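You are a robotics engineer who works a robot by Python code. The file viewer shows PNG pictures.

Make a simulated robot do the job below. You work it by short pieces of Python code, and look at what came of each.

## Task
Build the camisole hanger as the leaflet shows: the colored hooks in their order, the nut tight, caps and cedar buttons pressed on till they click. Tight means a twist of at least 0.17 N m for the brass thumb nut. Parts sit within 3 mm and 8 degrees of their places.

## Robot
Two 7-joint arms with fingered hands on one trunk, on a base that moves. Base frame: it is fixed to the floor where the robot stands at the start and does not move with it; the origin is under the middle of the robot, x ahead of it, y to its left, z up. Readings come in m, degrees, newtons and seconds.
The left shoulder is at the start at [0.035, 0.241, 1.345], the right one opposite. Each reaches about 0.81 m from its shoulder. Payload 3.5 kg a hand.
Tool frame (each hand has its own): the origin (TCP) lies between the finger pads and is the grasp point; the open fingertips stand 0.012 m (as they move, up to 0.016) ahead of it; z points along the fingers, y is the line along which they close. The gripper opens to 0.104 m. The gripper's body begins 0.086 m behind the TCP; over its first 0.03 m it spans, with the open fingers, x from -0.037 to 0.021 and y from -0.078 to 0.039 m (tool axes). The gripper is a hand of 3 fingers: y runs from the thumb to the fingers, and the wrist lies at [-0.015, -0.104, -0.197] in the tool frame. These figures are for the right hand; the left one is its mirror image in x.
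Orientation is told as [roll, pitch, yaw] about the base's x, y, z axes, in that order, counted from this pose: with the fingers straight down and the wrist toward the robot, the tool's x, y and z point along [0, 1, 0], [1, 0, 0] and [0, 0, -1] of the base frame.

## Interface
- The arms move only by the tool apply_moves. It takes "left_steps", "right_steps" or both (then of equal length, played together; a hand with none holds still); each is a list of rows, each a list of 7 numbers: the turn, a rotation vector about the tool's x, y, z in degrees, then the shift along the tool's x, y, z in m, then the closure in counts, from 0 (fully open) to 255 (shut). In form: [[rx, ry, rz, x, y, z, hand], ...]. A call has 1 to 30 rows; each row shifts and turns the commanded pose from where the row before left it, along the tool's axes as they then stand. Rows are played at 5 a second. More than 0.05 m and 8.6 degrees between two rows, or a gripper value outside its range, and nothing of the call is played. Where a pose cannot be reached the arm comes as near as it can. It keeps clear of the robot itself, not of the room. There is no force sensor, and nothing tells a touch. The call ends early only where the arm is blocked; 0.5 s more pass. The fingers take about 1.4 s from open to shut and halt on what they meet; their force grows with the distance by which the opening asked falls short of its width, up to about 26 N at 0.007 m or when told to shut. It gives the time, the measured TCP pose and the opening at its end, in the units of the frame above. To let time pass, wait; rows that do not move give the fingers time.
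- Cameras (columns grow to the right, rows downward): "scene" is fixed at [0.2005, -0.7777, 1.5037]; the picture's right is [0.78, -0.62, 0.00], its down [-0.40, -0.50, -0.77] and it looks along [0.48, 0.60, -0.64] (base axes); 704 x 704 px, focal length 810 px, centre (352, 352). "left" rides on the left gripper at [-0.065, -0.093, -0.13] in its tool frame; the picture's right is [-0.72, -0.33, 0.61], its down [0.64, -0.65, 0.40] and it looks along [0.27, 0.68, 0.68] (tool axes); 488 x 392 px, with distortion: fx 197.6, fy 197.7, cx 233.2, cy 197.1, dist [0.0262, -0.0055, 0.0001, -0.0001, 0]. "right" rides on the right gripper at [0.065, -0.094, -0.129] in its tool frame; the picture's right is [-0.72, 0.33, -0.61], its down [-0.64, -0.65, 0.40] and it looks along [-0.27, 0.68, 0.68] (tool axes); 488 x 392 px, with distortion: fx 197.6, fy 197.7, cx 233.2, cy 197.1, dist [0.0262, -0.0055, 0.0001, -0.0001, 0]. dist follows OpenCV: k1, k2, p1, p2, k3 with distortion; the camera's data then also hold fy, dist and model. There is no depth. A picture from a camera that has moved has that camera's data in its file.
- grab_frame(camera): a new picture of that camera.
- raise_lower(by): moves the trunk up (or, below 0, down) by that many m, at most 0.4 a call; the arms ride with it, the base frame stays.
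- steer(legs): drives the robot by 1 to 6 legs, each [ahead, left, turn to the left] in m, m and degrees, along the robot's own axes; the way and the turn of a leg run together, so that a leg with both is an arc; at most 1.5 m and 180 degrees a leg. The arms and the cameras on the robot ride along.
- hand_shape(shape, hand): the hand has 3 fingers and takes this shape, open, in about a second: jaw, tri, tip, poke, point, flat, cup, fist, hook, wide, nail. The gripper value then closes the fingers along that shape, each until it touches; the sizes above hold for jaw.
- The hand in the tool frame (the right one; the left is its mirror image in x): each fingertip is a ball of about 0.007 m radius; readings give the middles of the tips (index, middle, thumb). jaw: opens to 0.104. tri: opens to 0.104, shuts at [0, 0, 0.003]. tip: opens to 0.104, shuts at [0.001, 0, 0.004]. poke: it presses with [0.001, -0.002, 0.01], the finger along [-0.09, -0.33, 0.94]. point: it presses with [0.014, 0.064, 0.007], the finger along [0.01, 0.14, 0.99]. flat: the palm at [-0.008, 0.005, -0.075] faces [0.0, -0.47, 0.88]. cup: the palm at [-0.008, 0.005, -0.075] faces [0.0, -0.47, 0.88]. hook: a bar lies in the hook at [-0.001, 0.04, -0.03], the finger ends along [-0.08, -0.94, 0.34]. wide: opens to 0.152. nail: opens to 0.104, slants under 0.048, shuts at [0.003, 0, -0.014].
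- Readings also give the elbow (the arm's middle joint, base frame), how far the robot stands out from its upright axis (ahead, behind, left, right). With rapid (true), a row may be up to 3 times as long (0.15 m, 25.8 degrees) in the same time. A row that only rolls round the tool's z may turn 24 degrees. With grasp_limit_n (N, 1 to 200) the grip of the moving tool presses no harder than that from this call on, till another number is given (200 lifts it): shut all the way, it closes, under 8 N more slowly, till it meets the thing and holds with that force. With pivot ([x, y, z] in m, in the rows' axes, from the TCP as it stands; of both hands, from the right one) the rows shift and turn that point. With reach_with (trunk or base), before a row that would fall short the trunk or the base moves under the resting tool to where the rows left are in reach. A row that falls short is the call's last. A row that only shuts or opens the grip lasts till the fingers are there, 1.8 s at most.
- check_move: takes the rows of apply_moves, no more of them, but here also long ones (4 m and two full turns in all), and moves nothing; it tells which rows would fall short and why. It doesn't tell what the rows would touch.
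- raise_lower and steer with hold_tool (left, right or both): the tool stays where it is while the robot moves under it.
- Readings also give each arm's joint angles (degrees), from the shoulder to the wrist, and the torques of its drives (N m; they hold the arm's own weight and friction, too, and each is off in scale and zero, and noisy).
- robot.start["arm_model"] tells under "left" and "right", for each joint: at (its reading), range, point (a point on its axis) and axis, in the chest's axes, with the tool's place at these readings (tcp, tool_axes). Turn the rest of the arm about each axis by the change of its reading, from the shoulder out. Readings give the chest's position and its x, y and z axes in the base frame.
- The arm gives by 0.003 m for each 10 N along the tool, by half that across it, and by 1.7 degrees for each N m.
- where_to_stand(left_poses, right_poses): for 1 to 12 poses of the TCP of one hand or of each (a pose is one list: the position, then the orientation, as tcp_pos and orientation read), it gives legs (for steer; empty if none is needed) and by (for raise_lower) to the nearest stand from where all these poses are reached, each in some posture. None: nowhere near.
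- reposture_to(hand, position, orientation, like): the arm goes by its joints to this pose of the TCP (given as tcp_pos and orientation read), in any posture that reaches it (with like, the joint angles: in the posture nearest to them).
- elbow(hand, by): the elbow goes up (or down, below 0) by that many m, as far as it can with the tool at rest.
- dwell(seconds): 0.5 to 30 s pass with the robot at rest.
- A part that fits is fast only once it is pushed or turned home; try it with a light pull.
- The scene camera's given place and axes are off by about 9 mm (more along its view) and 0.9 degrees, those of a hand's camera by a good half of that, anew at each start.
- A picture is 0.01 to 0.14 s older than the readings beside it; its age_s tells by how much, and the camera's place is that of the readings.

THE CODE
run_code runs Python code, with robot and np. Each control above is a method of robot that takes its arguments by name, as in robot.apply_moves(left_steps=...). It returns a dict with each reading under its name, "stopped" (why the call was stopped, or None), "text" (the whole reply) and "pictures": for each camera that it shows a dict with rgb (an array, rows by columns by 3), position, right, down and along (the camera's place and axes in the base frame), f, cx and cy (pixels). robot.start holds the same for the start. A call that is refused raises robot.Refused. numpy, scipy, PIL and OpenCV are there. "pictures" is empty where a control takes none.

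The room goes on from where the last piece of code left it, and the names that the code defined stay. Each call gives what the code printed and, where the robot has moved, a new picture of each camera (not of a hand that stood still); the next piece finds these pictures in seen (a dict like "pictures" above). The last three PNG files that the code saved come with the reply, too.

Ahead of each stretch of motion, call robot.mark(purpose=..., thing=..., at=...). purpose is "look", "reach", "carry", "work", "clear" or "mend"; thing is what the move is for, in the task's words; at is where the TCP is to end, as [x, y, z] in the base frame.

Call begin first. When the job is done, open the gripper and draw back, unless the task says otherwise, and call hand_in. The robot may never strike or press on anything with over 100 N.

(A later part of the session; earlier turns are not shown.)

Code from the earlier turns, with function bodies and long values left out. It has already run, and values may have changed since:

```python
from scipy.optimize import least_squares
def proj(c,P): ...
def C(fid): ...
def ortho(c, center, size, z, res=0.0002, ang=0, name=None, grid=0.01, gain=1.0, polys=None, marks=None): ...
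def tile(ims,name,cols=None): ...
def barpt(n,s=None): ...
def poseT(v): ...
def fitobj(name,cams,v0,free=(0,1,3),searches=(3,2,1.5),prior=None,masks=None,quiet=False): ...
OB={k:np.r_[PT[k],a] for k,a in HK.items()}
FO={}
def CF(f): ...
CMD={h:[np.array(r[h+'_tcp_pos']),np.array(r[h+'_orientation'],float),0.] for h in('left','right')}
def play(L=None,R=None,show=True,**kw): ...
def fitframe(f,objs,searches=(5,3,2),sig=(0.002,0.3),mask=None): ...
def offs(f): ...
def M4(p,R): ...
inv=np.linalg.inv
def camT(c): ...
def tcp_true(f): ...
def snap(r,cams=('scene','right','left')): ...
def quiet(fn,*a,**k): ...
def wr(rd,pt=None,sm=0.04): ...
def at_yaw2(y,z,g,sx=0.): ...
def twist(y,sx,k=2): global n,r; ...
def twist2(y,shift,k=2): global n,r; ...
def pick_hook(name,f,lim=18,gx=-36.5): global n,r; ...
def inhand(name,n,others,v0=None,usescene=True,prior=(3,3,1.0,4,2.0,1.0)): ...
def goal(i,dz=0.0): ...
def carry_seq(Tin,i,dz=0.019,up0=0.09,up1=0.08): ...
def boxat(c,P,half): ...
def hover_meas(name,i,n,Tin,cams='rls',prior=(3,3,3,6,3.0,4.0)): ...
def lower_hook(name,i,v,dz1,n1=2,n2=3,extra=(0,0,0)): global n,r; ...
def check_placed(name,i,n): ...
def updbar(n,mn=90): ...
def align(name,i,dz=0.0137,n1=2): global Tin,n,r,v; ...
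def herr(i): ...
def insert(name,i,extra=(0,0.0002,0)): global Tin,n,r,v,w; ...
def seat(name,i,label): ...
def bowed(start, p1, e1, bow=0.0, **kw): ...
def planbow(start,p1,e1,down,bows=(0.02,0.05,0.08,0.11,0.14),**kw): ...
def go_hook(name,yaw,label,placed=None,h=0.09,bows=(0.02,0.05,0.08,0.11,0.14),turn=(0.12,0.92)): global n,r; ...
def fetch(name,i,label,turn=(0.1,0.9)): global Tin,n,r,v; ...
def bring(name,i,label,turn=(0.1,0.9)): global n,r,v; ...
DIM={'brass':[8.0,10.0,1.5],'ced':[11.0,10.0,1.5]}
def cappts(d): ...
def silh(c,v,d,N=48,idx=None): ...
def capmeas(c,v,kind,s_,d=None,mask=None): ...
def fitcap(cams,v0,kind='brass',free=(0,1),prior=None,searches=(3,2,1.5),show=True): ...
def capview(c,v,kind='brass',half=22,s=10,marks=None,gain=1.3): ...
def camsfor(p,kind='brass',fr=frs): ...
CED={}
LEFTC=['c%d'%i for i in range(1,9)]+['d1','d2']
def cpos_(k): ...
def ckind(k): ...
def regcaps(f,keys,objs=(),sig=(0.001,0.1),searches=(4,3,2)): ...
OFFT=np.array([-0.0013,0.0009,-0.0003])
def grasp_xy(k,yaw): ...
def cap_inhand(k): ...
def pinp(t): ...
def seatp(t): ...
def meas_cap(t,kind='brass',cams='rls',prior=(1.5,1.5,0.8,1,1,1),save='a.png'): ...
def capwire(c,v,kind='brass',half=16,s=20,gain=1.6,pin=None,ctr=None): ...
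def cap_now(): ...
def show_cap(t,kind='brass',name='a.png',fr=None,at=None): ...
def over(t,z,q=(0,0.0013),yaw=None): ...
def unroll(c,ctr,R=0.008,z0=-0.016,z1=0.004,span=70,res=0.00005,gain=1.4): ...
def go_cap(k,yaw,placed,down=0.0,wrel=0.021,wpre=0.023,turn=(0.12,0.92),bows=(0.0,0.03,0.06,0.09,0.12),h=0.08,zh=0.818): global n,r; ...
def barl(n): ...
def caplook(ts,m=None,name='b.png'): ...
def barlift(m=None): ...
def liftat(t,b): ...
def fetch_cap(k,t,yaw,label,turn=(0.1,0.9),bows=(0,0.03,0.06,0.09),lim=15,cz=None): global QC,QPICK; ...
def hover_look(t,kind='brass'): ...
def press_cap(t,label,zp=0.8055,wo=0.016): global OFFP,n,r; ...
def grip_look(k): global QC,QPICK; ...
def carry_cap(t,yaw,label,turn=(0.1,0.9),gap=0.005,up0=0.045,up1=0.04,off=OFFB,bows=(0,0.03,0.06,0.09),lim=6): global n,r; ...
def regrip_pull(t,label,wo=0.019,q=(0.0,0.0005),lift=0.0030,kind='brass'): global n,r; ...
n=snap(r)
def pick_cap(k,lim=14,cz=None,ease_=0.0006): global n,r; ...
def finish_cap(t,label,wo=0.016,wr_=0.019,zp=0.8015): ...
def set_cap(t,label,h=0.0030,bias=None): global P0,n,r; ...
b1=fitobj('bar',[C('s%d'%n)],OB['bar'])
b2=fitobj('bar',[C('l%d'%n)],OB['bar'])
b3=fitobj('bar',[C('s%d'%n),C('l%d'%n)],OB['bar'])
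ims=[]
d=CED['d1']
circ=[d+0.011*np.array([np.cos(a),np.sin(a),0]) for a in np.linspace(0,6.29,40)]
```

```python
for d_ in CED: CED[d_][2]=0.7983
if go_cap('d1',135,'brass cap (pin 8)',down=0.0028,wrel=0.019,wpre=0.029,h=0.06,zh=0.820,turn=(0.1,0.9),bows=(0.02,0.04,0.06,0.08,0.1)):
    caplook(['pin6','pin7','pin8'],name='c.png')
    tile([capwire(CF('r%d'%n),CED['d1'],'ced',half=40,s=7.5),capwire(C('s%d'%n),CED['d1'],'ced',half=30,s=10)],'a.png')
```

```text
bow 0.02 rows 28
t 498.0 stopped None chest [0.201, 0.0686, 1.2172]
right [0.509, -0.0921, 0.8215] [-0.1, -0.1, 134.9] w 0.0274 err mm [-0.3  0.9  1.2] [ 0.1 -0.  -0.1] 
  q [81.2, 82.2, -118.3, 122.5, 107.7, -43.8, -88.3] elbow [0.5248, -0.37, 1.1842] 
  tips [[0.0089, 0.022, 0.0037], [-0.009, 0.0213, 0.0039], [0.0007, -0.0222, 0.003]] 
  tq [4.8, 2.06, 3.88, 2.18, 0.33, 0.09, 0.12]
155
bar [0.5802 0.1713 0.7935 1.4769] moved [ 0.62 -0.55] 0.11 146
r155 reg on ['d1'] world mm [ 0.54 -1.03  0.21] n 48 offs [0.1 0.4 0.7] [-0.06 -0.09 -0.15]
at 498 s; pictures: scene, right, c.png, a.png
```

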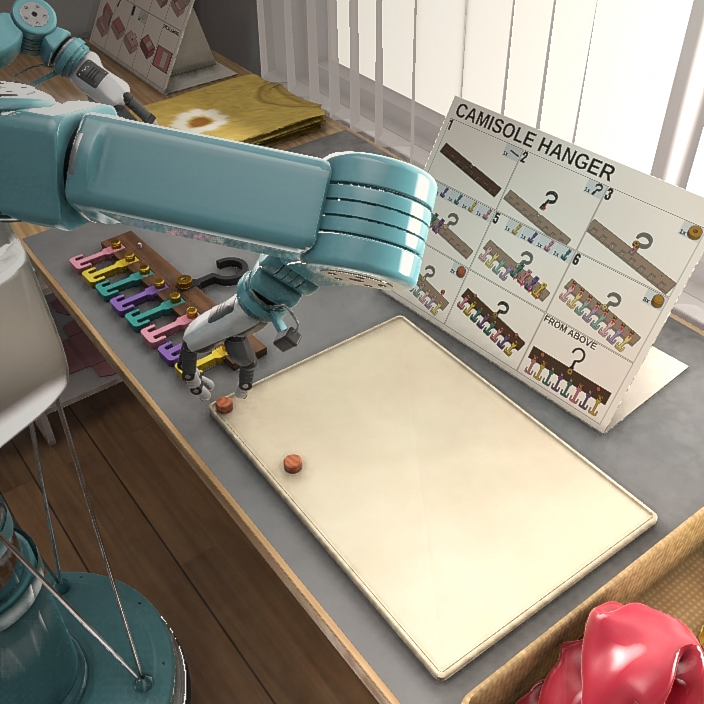

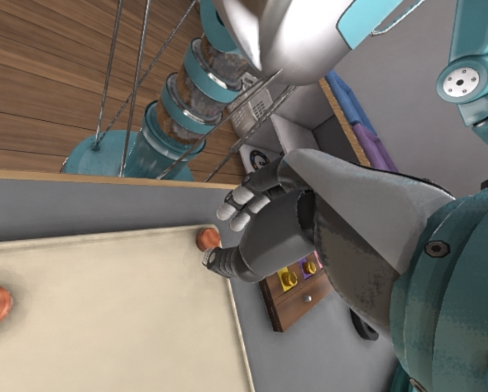

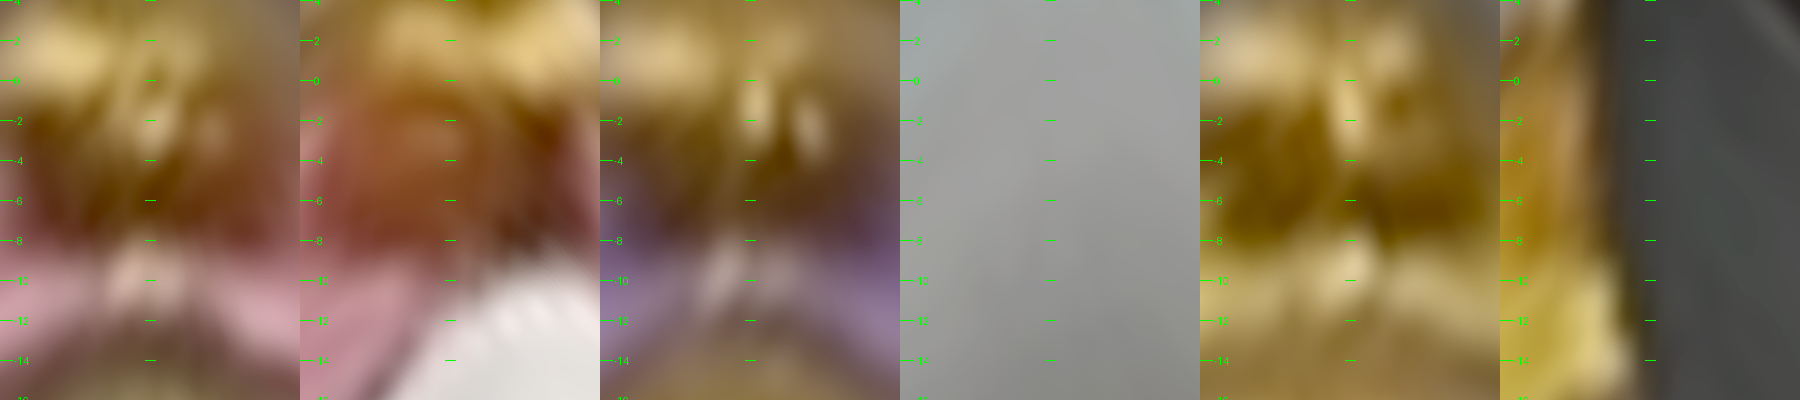

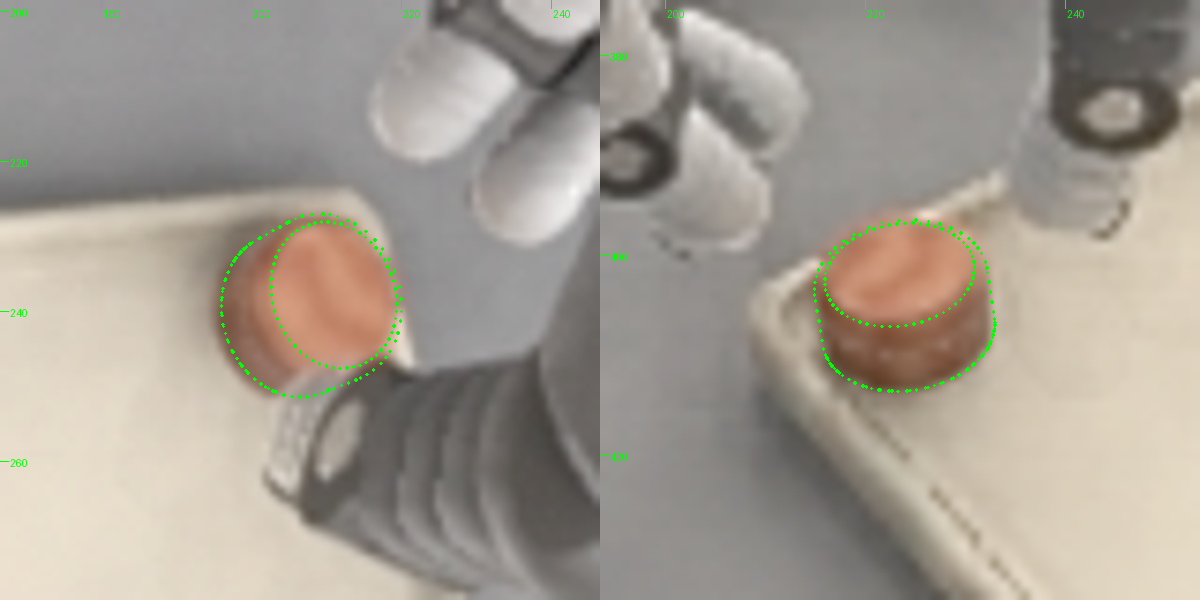

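```python
o=np.array([0.0,0.0005,0.0006]); u=np.array([1,-1,0])/2**.5; E=CMD['right'][1].copy(); G=CMD['right'][2]; c0=np.r_[CED['d1'][:2],0]
s=[[c0+u*a+[0,0,z]-o,E,G] for a,z in ((0,0.813),(0,0.8065),(0.003,0.8047),(0.009,0.8045),(0.016,0.8045),(0.022,0.8042),(0.026,0.8025),(0.027,0.8004))]
robot.mark(purpose='reach',thing='cedar button',at=s[-1][0].round(4).tolist())
r=play(None,s); n=snap(r); print(n,wr(r)[0])
v0=np.r_[(c0+u*0.020)[:2],0.7983]
vv=fitcap([C('s%d'%n),C('r%d'%n)],v0,'ced',searches=(5,3,2,1.5)); print(((vv[:3]-CED['d1'])*1e3).round(1))
tile([capwire(C('r%d'%n),vv,'ced',half=40,s=7.5),capwire(C('s%d'%n),vv,'ced',half=30,s=10)],'a.png')
```

```text
t 499.9 stopped None chest [0.201, 0.0686, 1.2172]
right [0.5255, -0.1099, 0.8003] [-0.1, -0.1, 134.8] w 0.0274 err mm [-0.7  1.   0.5] [ 0.1 -0.  -0.2] 
  q [78.2, 81.4, -117.5, 115.9, 112.9, -43.9, -97.0] elbow [0.5255, -0.3653, 1.182] 
  tips [[0.0089, 0.022, 0.0037], [-0.009, 0.0213, 0.0039], [0.0007, -0.0222, 0.003]] 
  tq [4.99, 2.32, 3.72, 1.87, 0.3, 0.0, 0.16]
156 [ 0.11  0.71  2.67 -0.   -0.   -0.05]
ced fit [ 0.5215 -0.1049  0.7983] [0. 0.] n [24, 32] mad 0.27 sd [0.09 0.16]
[ 14.3 -13.6   0. ]
at 500 s; pictures: scene, right, a.png
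```

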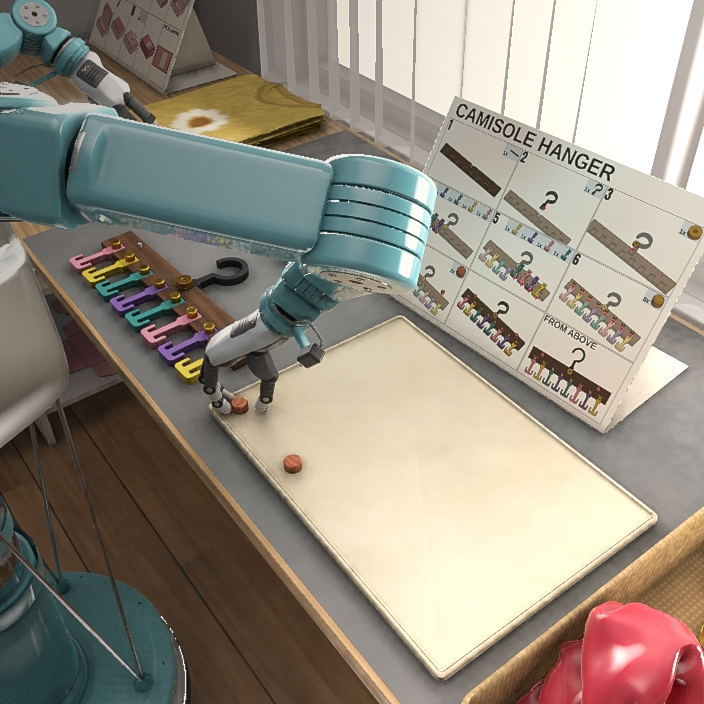

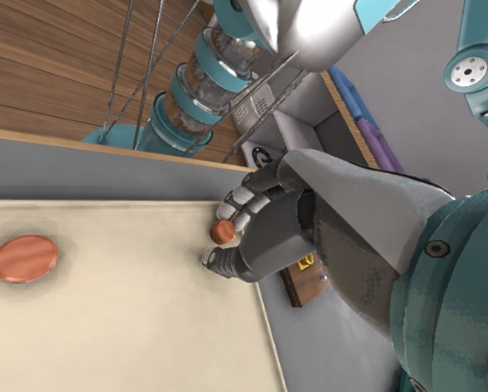

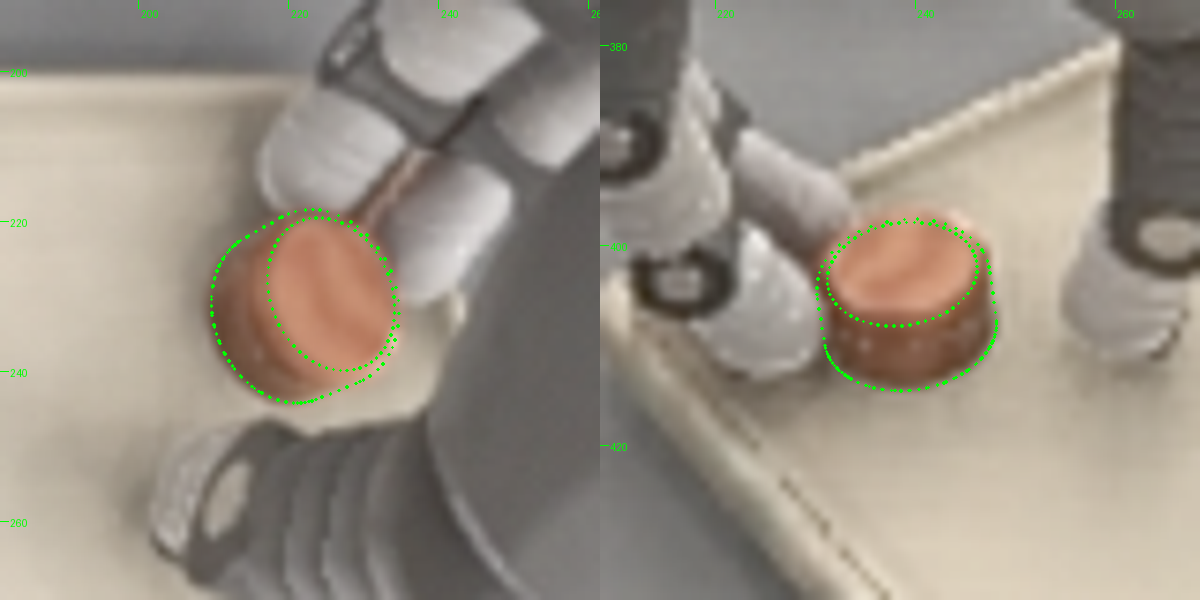

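```python
p=CMD['right'][0].copy()
r=play(None,[[p,E,255],[p+[0,0,0.0005],E,255]],grasp_limit_n=14); n=snap(r); print(n,wr(r)[0]); LEFTC.remove('d1')
f='r%d'%n; regcaps(f,LEFTC); T=M4(*tcp_true(f)); print(T[:3,3])
# size of the button from the pictures of it lying free
frs_=[CF('r65'),CF('r84'),CF('r155'),C('s140'),C('s155')]
def fitdim(cams,p0):
    x=np.array([p0[0]*1e3,p0[1]*1e3,11,10.3,1.5])
    for it in range(3):
        d=[x[2],x[3],x[4]]; v=np.array([x[0]*1e-3,x[1]*1e-3,0.7882+x[3]*1e-3,0,0,0]); M=[capmeas(c,v,'ced',2,d=d) for c in cams]
        def res(y):
            d2=[y[2],y[3],y[4]]; v2=np.array([y[0]*1e-3,y[1]*1e-3,0.7882+y[3]*1e-3,0,0,0]); o=[]
            for c,(E_,i,m,nn) in zip(cams,M):
                E2=silh(c,v2,d2)
                if len(E2)==len(E_) and len(i): o.append(((proj(c,v2[:3]+E2[i,:3]*1e-3)-m)*nn).sum(1)/0.3)
            return np.r_[np.concatenate(o),(y[4]-1.5)/0.5]
        x=least_squares(res,x,loss='cauchy',f_scale=1.5,diff_step=1e-4).x
    return x
x=fitdim(frs_,CED['d1']); print(x.round(2))
DIM['ced']=[x[2],x[3],x[4]]; HD=x[3]*1e-3
v0=(T@np.r_[0,0.0007,0,1])[:3]; v0[2]=0.7882+HD
vv=fitcap([CF(f),C('s%d'%n)],v0,'ced',searches=(3,2,1.5)); QC=(inv(T)@np.r_[vv[:3],1])[:3]; print(QC*1e3)
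tile([capwire(CF(f),vv,'ced',half=20,s=15),capwire(C('s%d'%n),vv,'ced',half=20,s=15)],'a.png')
```

```text
t 501.0 stopped None chest [0.2009, 0.0686, 1.2172]
right [0.5253, -0.11, 0.8003] [-0.1, -0.1, 134.8] w 0.0144 err mm [-0.9  0.9  0. ] [ 0.1 -0.  -0.2] 
  q [78.2, 81.4, -117.5, 116.0, 112.8, -43.9, -96.9] elbow [0.5255, -0.3653, 1.182] 
  tips [[0.0094, 0.0118, 0.0046], [-0.0088, 0.0148, 0.0044], [-0.0011, -0.0151, 0.0036]] 
  tq [4.89, 2.07, 3.91, 1.89, 0.38, -0.05, 0.12]
157 [ 0.03  0.92  2.15 -0.    0.    0.  ]
r157 reg on ['d2'] world mm [0.88 1.34 0.86] n 40 offs [0.  2.6 1.1] [-0.18 -0.09 -0.22]
[ 0.52621612 -0.10830995  0.8014363 ]
[507.15 -91.07  10.79  10.26   1.44]
ced fit [ 0.5266 -0.106   0.7985] [0. 0.] n [20, 27] mad 0.32 sd [0.11 0.18]
[-1.8737472   1.36732902  2.98170439]
at 501 s; pictures: scene, right, a.png
```

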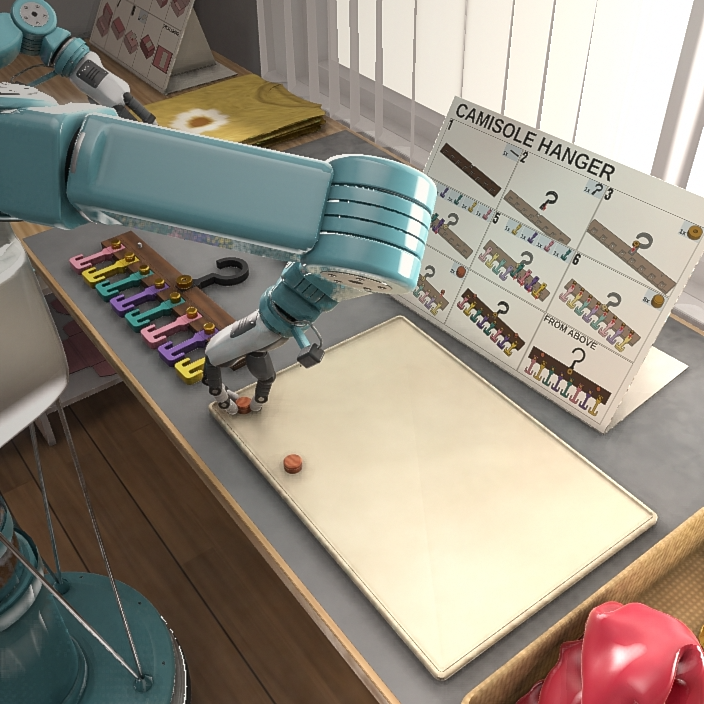

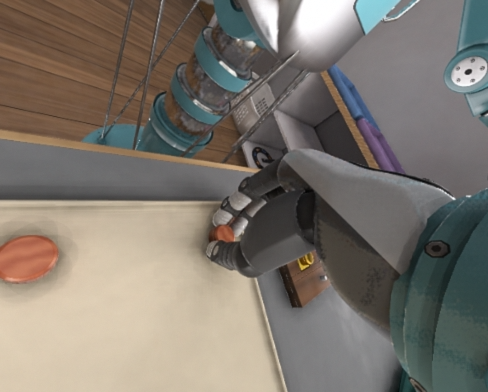

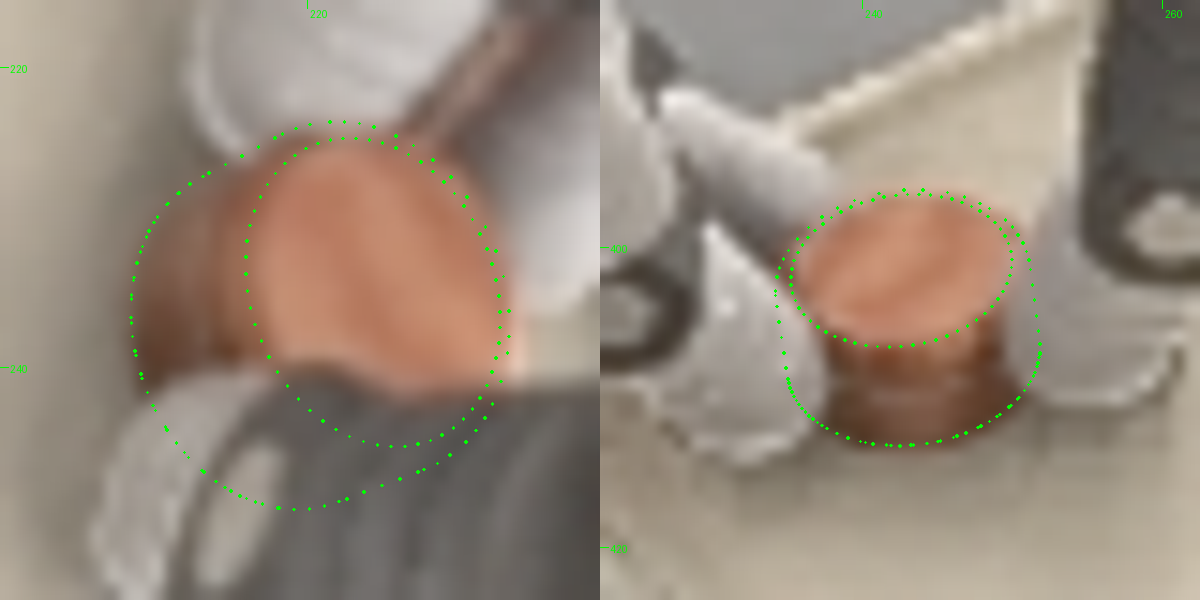

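```python
QC=np.array([-0.0013,0.0010,0.0022]); OFFB=np.array([-0.0018,0.002,0.0002]); DIM['ced']=[10.9,10.2,1.45]
if carry_cap('cp1',10,'cedar button (left pin)',off=OFFB,turn=(0.22,0.95),bows=(0,0.02,0.04,0.06),up0=0.055,up1=0.045): hover_look('cp1','ced')
```

```text
bow 0 rows 25
t 506.5 stopped None chest [0.2009, 0.068, 1.2203]
right [0.5924, 0.3164, 0.8177] [-0.2, -0.1, 9.8] w 0.0129 err mm [0.3 1.8 0.5] [-0.2 -0.1 -0.2] 
  q [62.1, -0.5, -85.0, 76.1, 18.3, -89.8, 95.5] elbow [0.5359, 0.0109, 1.0491] 
  tips [[0.0084, 0.0106, 0.0031], [-0.0088, 0.0148, 0.0044], [-0.0011, -0.0151, 0.0036]] 
  tq [12.27, -2.57, 4.64, 2.82, -0.57, 0.14, 0.1]
158
bar [0.5802 0.1713 0.7935 1.4506] moved [-0.01 -0.02] -0.03 190
offs [0.5 2.2 1.4] [-0.2 -0.2 -0.2] cap-seat [ 2.27  0.26 12.82] QC [-0.0013  0.001   0.0022] F [0.07 0.34 1.14]
at 507 s; pictures: scene, right, a.png
```

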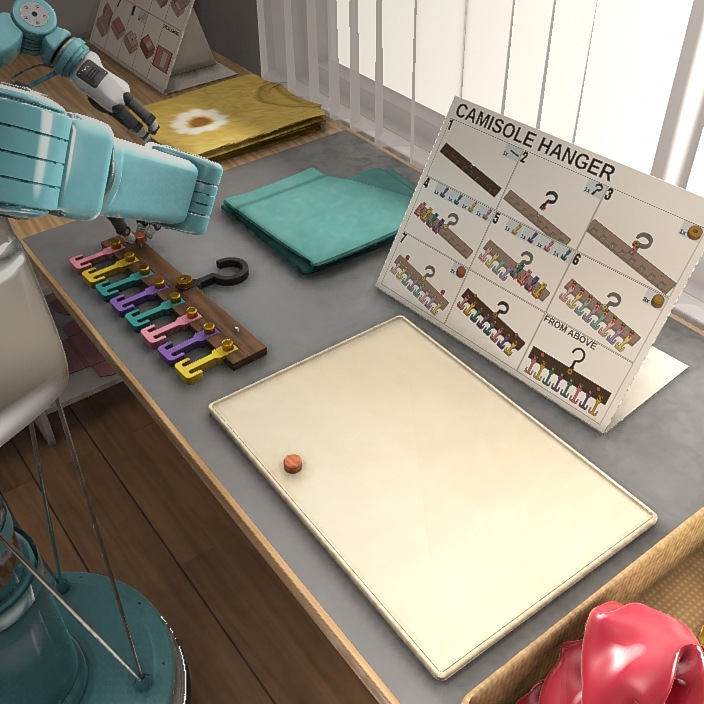

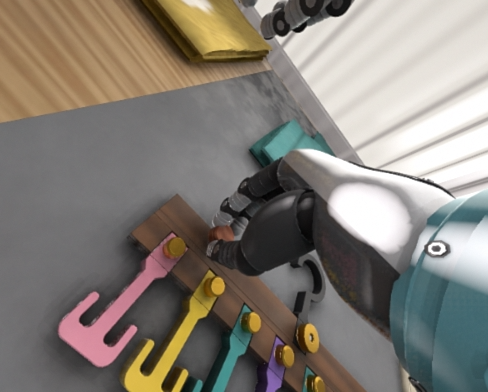

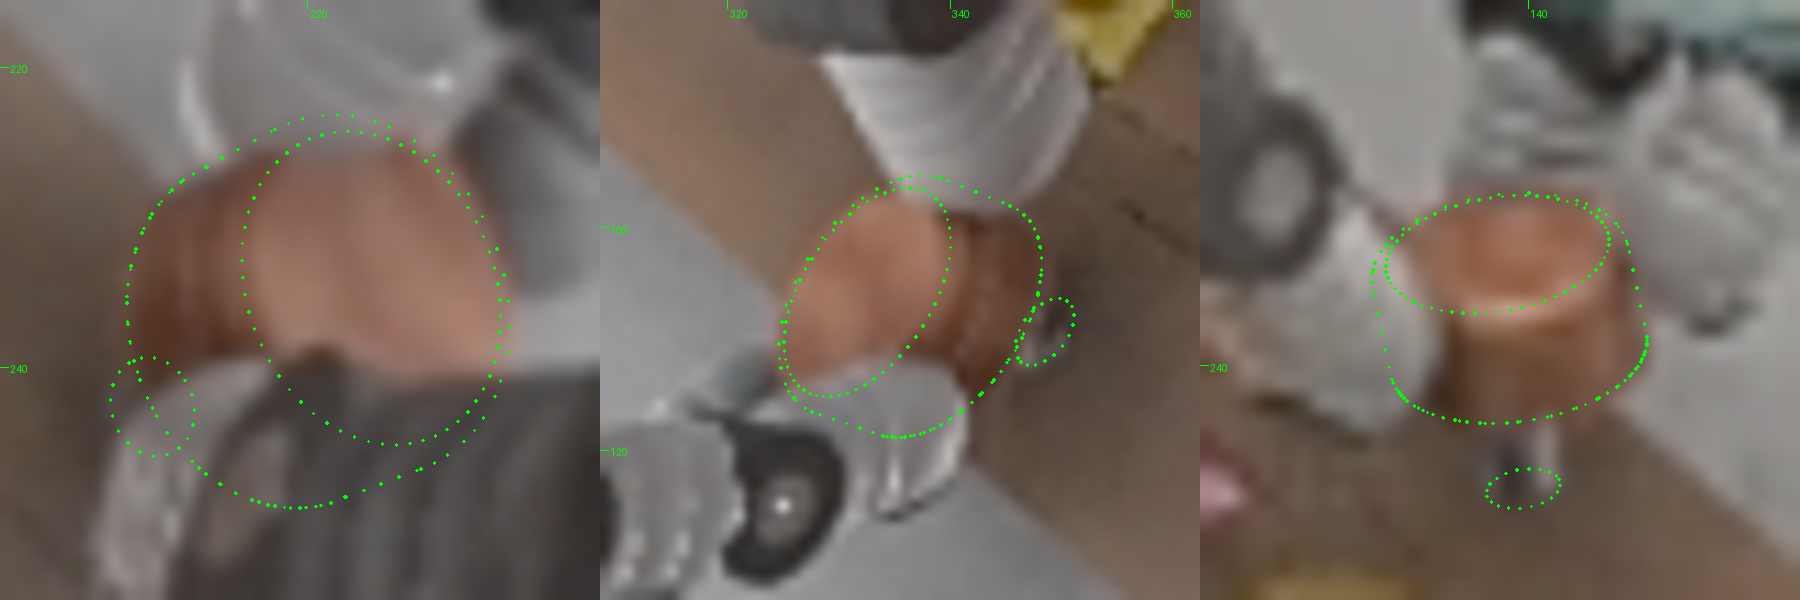

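```python
QC=np.array([-0.0015,0.0008,0.0023]); BIAS=np.array([0.0005,0,0])
finish_cap('cp1','cedar button (left pin)',wo=0.023,wr_=0.025)
```

```text
err [ 2.11  0.03 12.72]
bar [0.5802 0.1713 0.7935 1.4296] moved [ 0.04 -0.02] -0.02 184
159 cap-seat [ 0.42 -0.06  3.04] F [0.34 0.35 1.25] w 0.0137
bar [0.5801 0.1713 0.7935 1.4599] moved [-0.07  0.07] 0.03 193
160 press: tcp-seat [-1.   1.4 14.1] F [ 5.42  4.1  31.34] [[0.0094, 0.0027, 0.003], [-0.0094, 0.0017, 0.0028], [-0.0002, -0.0032, 0.0028]]
not down?
at 511 s; pictures: scene, right
```

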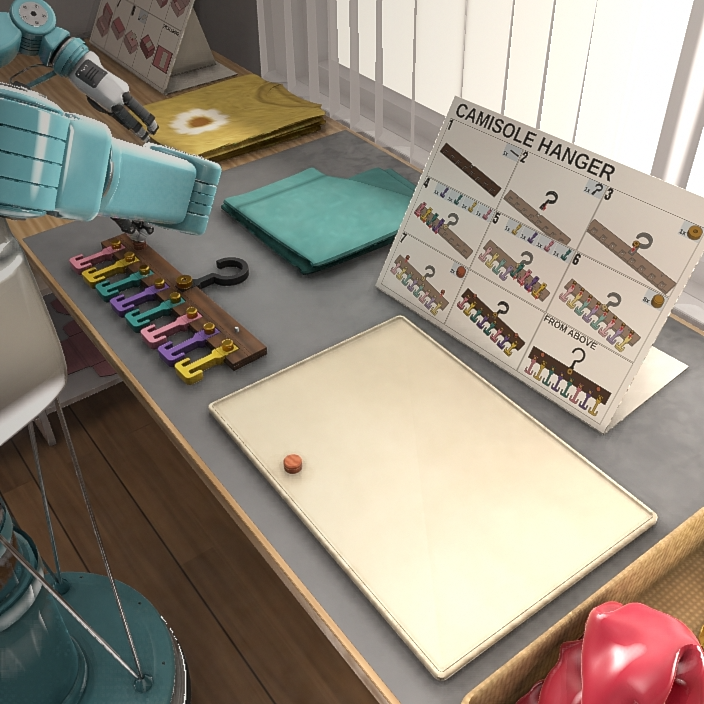

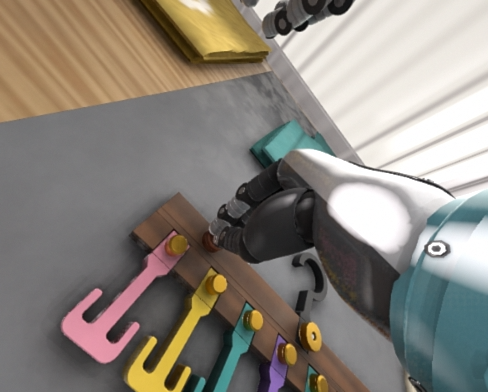

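```python
g=seatp('cp1'); quiet(fitframe,'l%d'%n,['bar'],sig=(0.0012,0.12),searches=(4,3,2,1.5)); R=0.0109
tile([unroll(CF('l%d'%n),g,R),unroll(CF('r%d'%n),g,R),unroll(C('s%d'%n),g,R),unroll(CF('r155'),np.r_[0.50715,-0.09107,0.7982],R),unroll(C('s140'),np.r_[0.50715,-0.09107,0.7982],R),unroll(C('s140'),np.r_[CED['d2'][:2],0.7982],R)],'b.png',6)
gg=g+[0,0,0.0009]
tile([capwire(c,gg,'ced',half=h,s=300/h) for c,h in zip((CF('r%d'%n),CF('l%d'%n),C('s%d'%n)),(20,25,15))],'a.png',3)
```

```text
at 511 s; pictures: b.png, a.png
```

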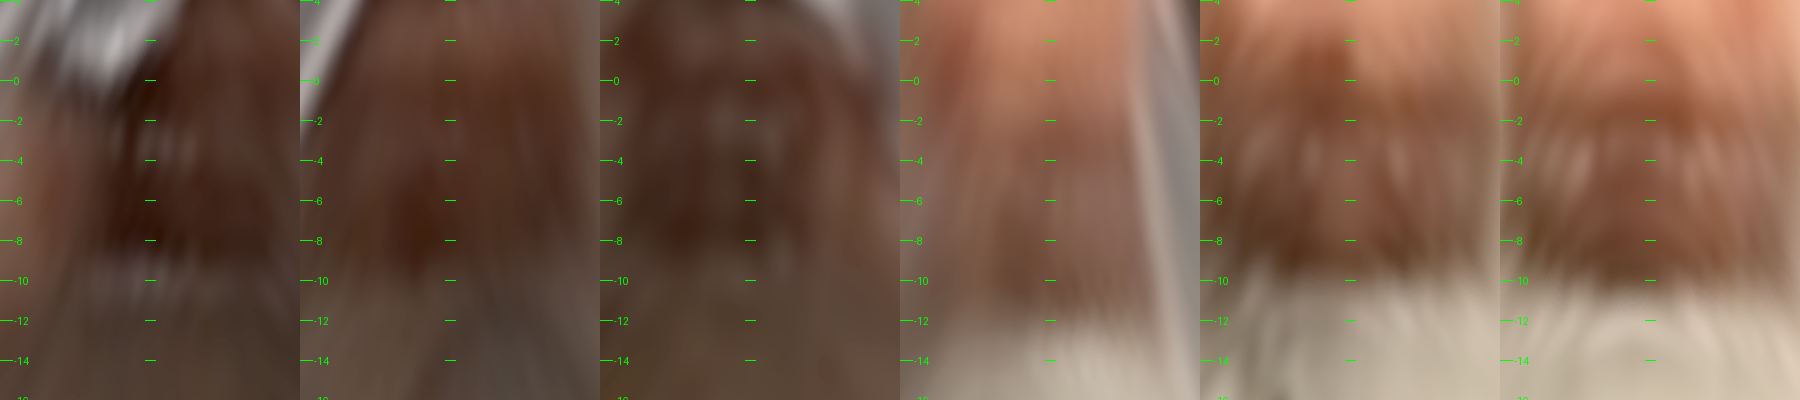

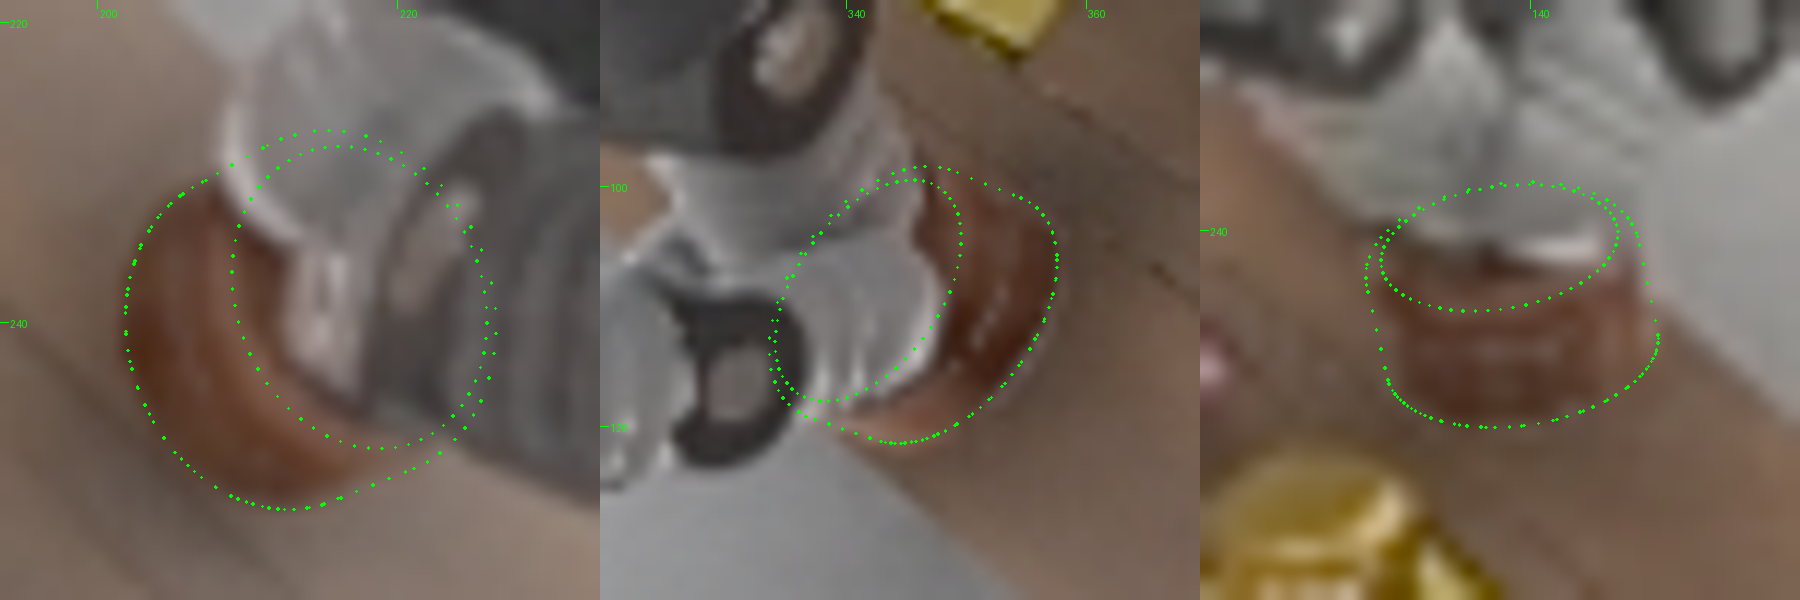

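```python
regrip_pull('cp1','cedar button (left pin)',wo=0.025,q=(-0.0004,0.0008),kind='ced')
```

```text
162 pull F [-0.11  0.03 -2.78] tips [[0.01, 0.0121, 0.0047], [-0.009, 0.0139, 0.0029], [-0.0003, -0.015, 0.003]] bar lifted at the pin, mm [-0.44 -1.22  2.33] tcp [0.5905, 0.315, 0.8086]
at 515 s; pictures: scene, right, b.png, a.png
```

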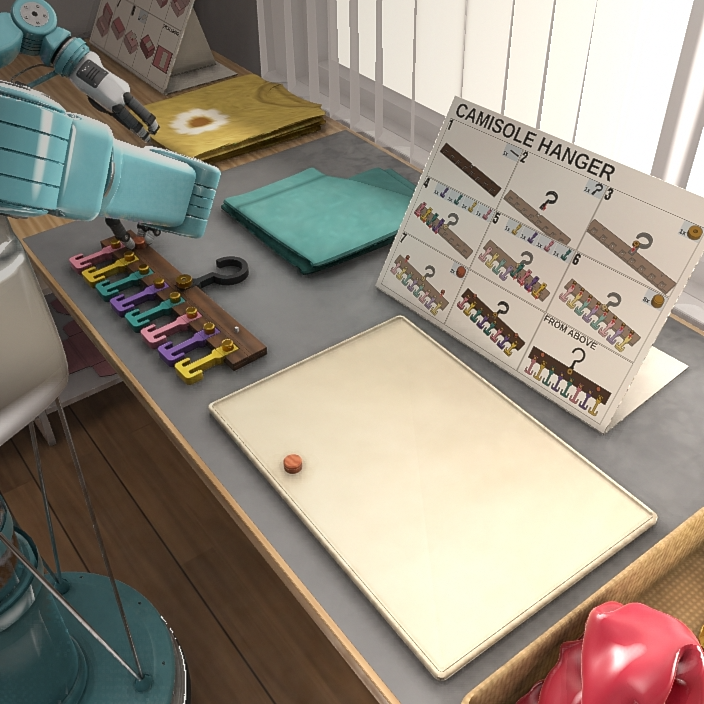

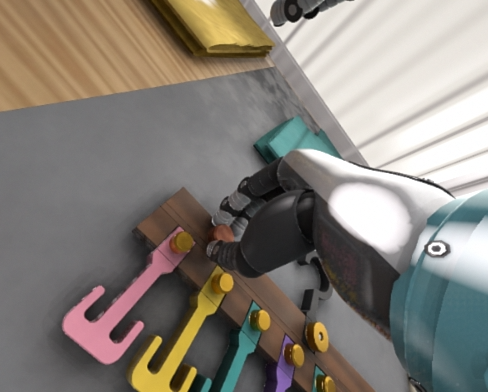

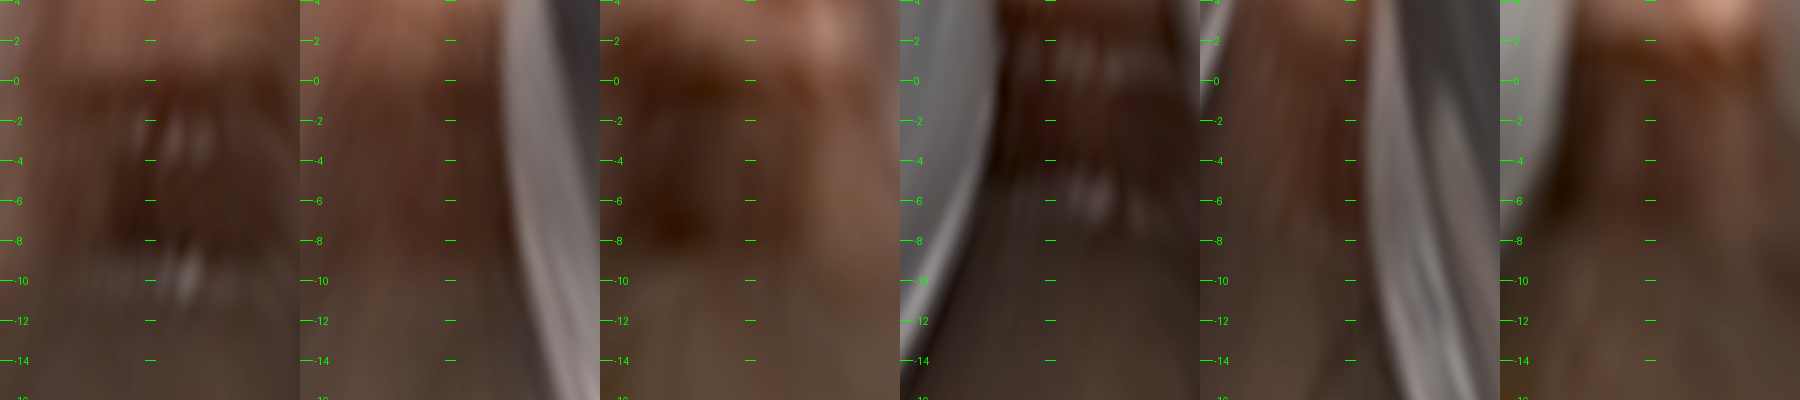

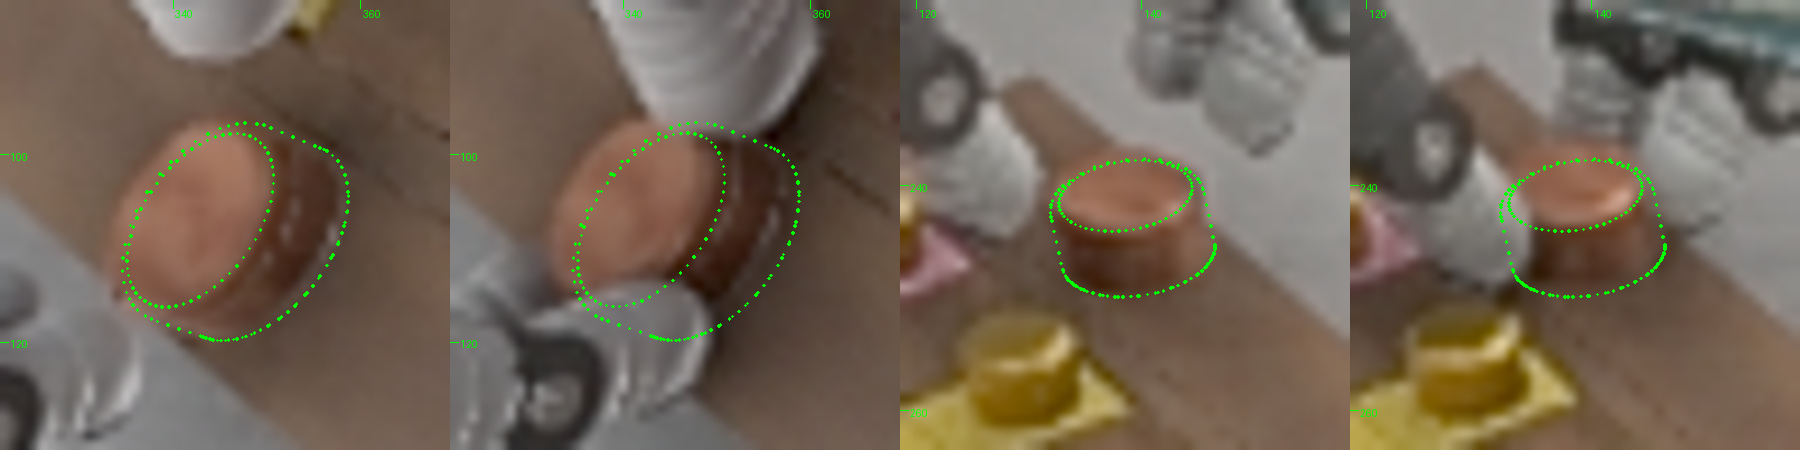

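```python
CED['d2'][2]=0.7984
if go_cap('d2',90,'cedar button (left pin)',down=0.0030,wrel=0.025,wpre=0.028,h=0.08,zh=0.819,turn=(0.12,0.7),bows=(0,0.02,0.04,0.06)):
    caplook(['cp1','pin1','pin8'],name='c.png')
    o=offs('r%d'%n)[0]
    if np.linalg.norm(o-OFFT)<0.003:
        pick_cap('d2'); f='r%d'%n; T=M4(*tcp_true(f)); v0=(T@np.r_[0,0.0007,0,1])[:3]; v0[2]=0.7984
        vv=fitcap([C(f),C('s%d'%n)],v0,'ced',searches=(3,2,1.5)); QC=(inv(T)@np.r_[vv[:3],1])[:3]; print(QC*1e3)
        tile([capwire(C(f),vv,'ced',half=20,s=15),capwire(C('s%d'%n),vv,'ced',half=20,s=15)],'a.png')
```

```text
bow 0 rows 25
t 521.9 stopped None chest [0.2018, 0.0689, 1.2186]
right [0.5197, -0.2268, 0.8205] [0.1, 0.0, 89.7] w 0.0286 err mm [-0.8  3.   1.2] [ 0.   0.1 -0.3] 
  q [76.0, 111.8, -122.8, 118.3, 131.0, -29.7, -101.1] elbow [0.3869, -0.4301, 1.2321] 
  tips [[0.0088, 0.0199, 0.004], [-0.0097, 0.0211, 0.0037], [0.0001, -0.0222, 0.0031]] 
  tq [-0.97, 3.04, 3.9, 1.38, 0.22, -0.11, 0.16]
163
bar hidden in scene 45
r163 reg on ['d2'] world mm [-0.11 -0.12  0.11] n 31 offs [-0.9  2.5  1.3] [ 0.07 -0.08 -0.33]
t 524.2 stopped None chest [0.2016, 0.0689, 1.2186]
right [0.5204, -0.2304, 0.8] [0.1, 0.0, 89.7] w 0.0169 err mm [0.2 0.5 0.1] [ 0.   0.1 -0.3] 
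  q [79.1, 109.0, -128.6, 115.3, 134.1, -27.7, -105.5] elbow [0.398, -0.4292, 1.2225] 
  tips [[0.0086, 0.015, 0.0039], [-0.0097, 0.0119, 0.0025], [0.0011, -0.014, 0.0025]] 
  tq [-0.42, 3.29, 3.68, 1.48, 0.21, -0.11, 0.11]
164 wrench [ 0.21 -0.74  0.01 -0.   -0.01  0.01]
ced fit [ 0.5198 -0.2289  0.7984] [0. 0.] n [27, 0] mad 0.47 sd [0.27 0.21]
[0.28954977 1.15043819 1.78495663]
at 524 s; pictures: scene, right, c.png, a.png
```

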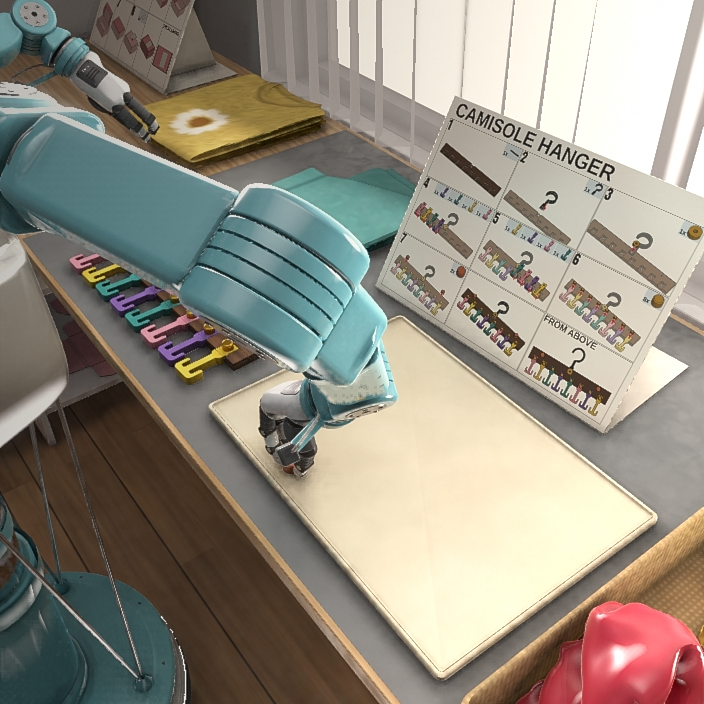

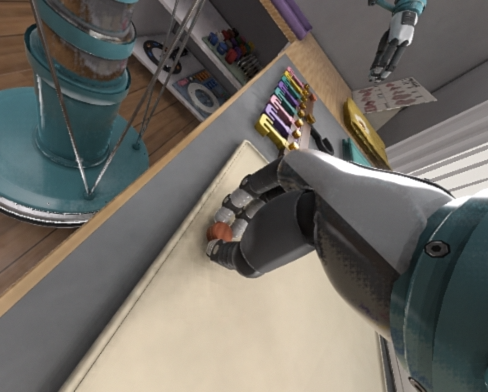

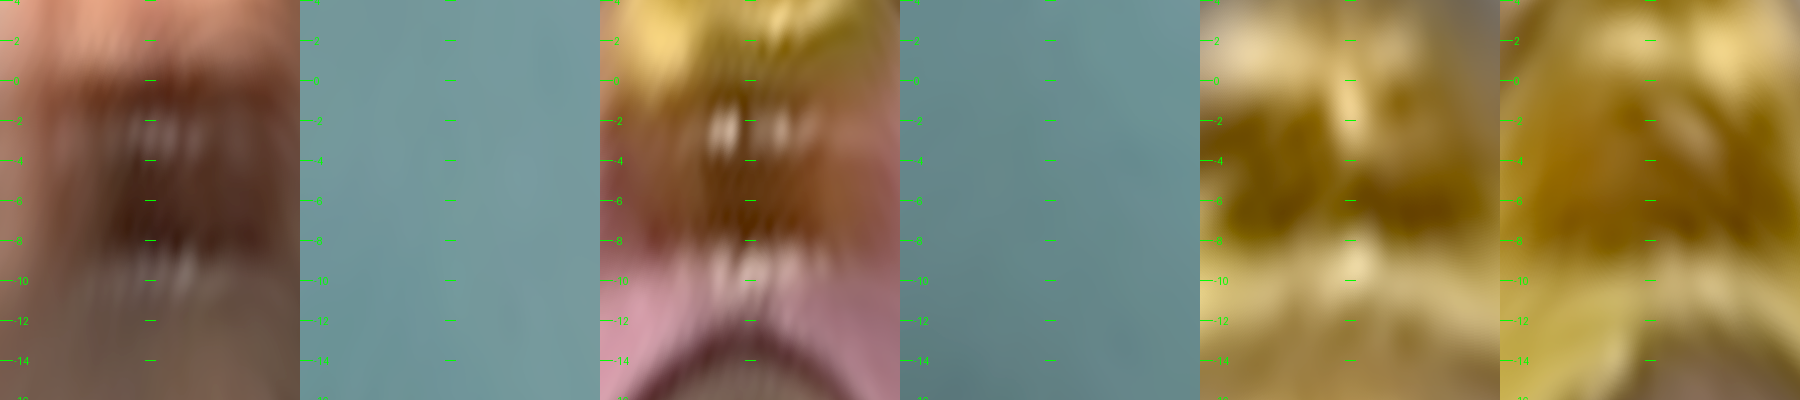

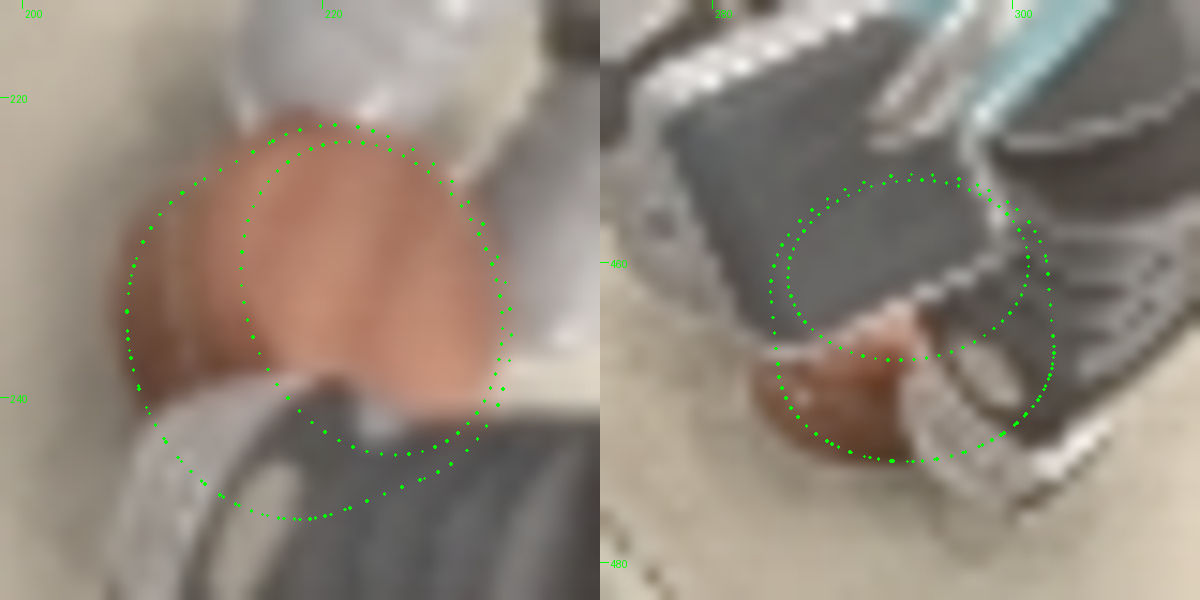

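```python
import inspect
QC=np.array([0.0012,0.0013,0.0020]); OFFB=np.array([-0.0008,0.0016,0.0005])
ok=carry_cap('cp2',90,'cedar button (right pin)',off=OFFB,up0=0.05,up1=0.045)
print(ok)
if ok: hover_look('cp2','ced'); print(r['right_grip_width'],r['right_fingertips'])
```

```text
bow 0 rows 12
t 527.0 stopped None chest [0.2, 0.0684, 1.2219]
right [0.6009, 0.0264, 0.817] [0.1, 0.0, 89.7] w 0.0156 err mm [0.  1.3 0.3] [ 0.   0.1 -0.3] 
  q [66.4, 68.2, -97.4, 115.9, 71.4, -27.7, -13.5] elbow [0.5591, -0.3196, 1.1475] 
  tips [[0.0086, 0.015, 0.0039], [-0.0082, 0.0125, 0.0042], [0.0005, -0.016, 0.0035]] 
  tq [7.64, 3.02, 5.13, 2.22, 0.03, 0.73, 0.16]
165
bar [0.5799 0.1713 0.7935 1.563 ] moved [-0.32 -0.09] 0.13 190
True
offs [-0.2  2.5  0.3] [ 0.2 -0.2 -0.4] cap-seat [ 0.65  1.   11.51] QC [0.0012 0.0013 0.002 ] F [-0.1   0.92  1.66]
0.0156 [[0.0086, 0.015, 0.0039], [-0.0082, 0.0125, 0.0042], [0.0005, -0.016, 0.0035]]
at 527 s; pictures: scene, right, a.png
```

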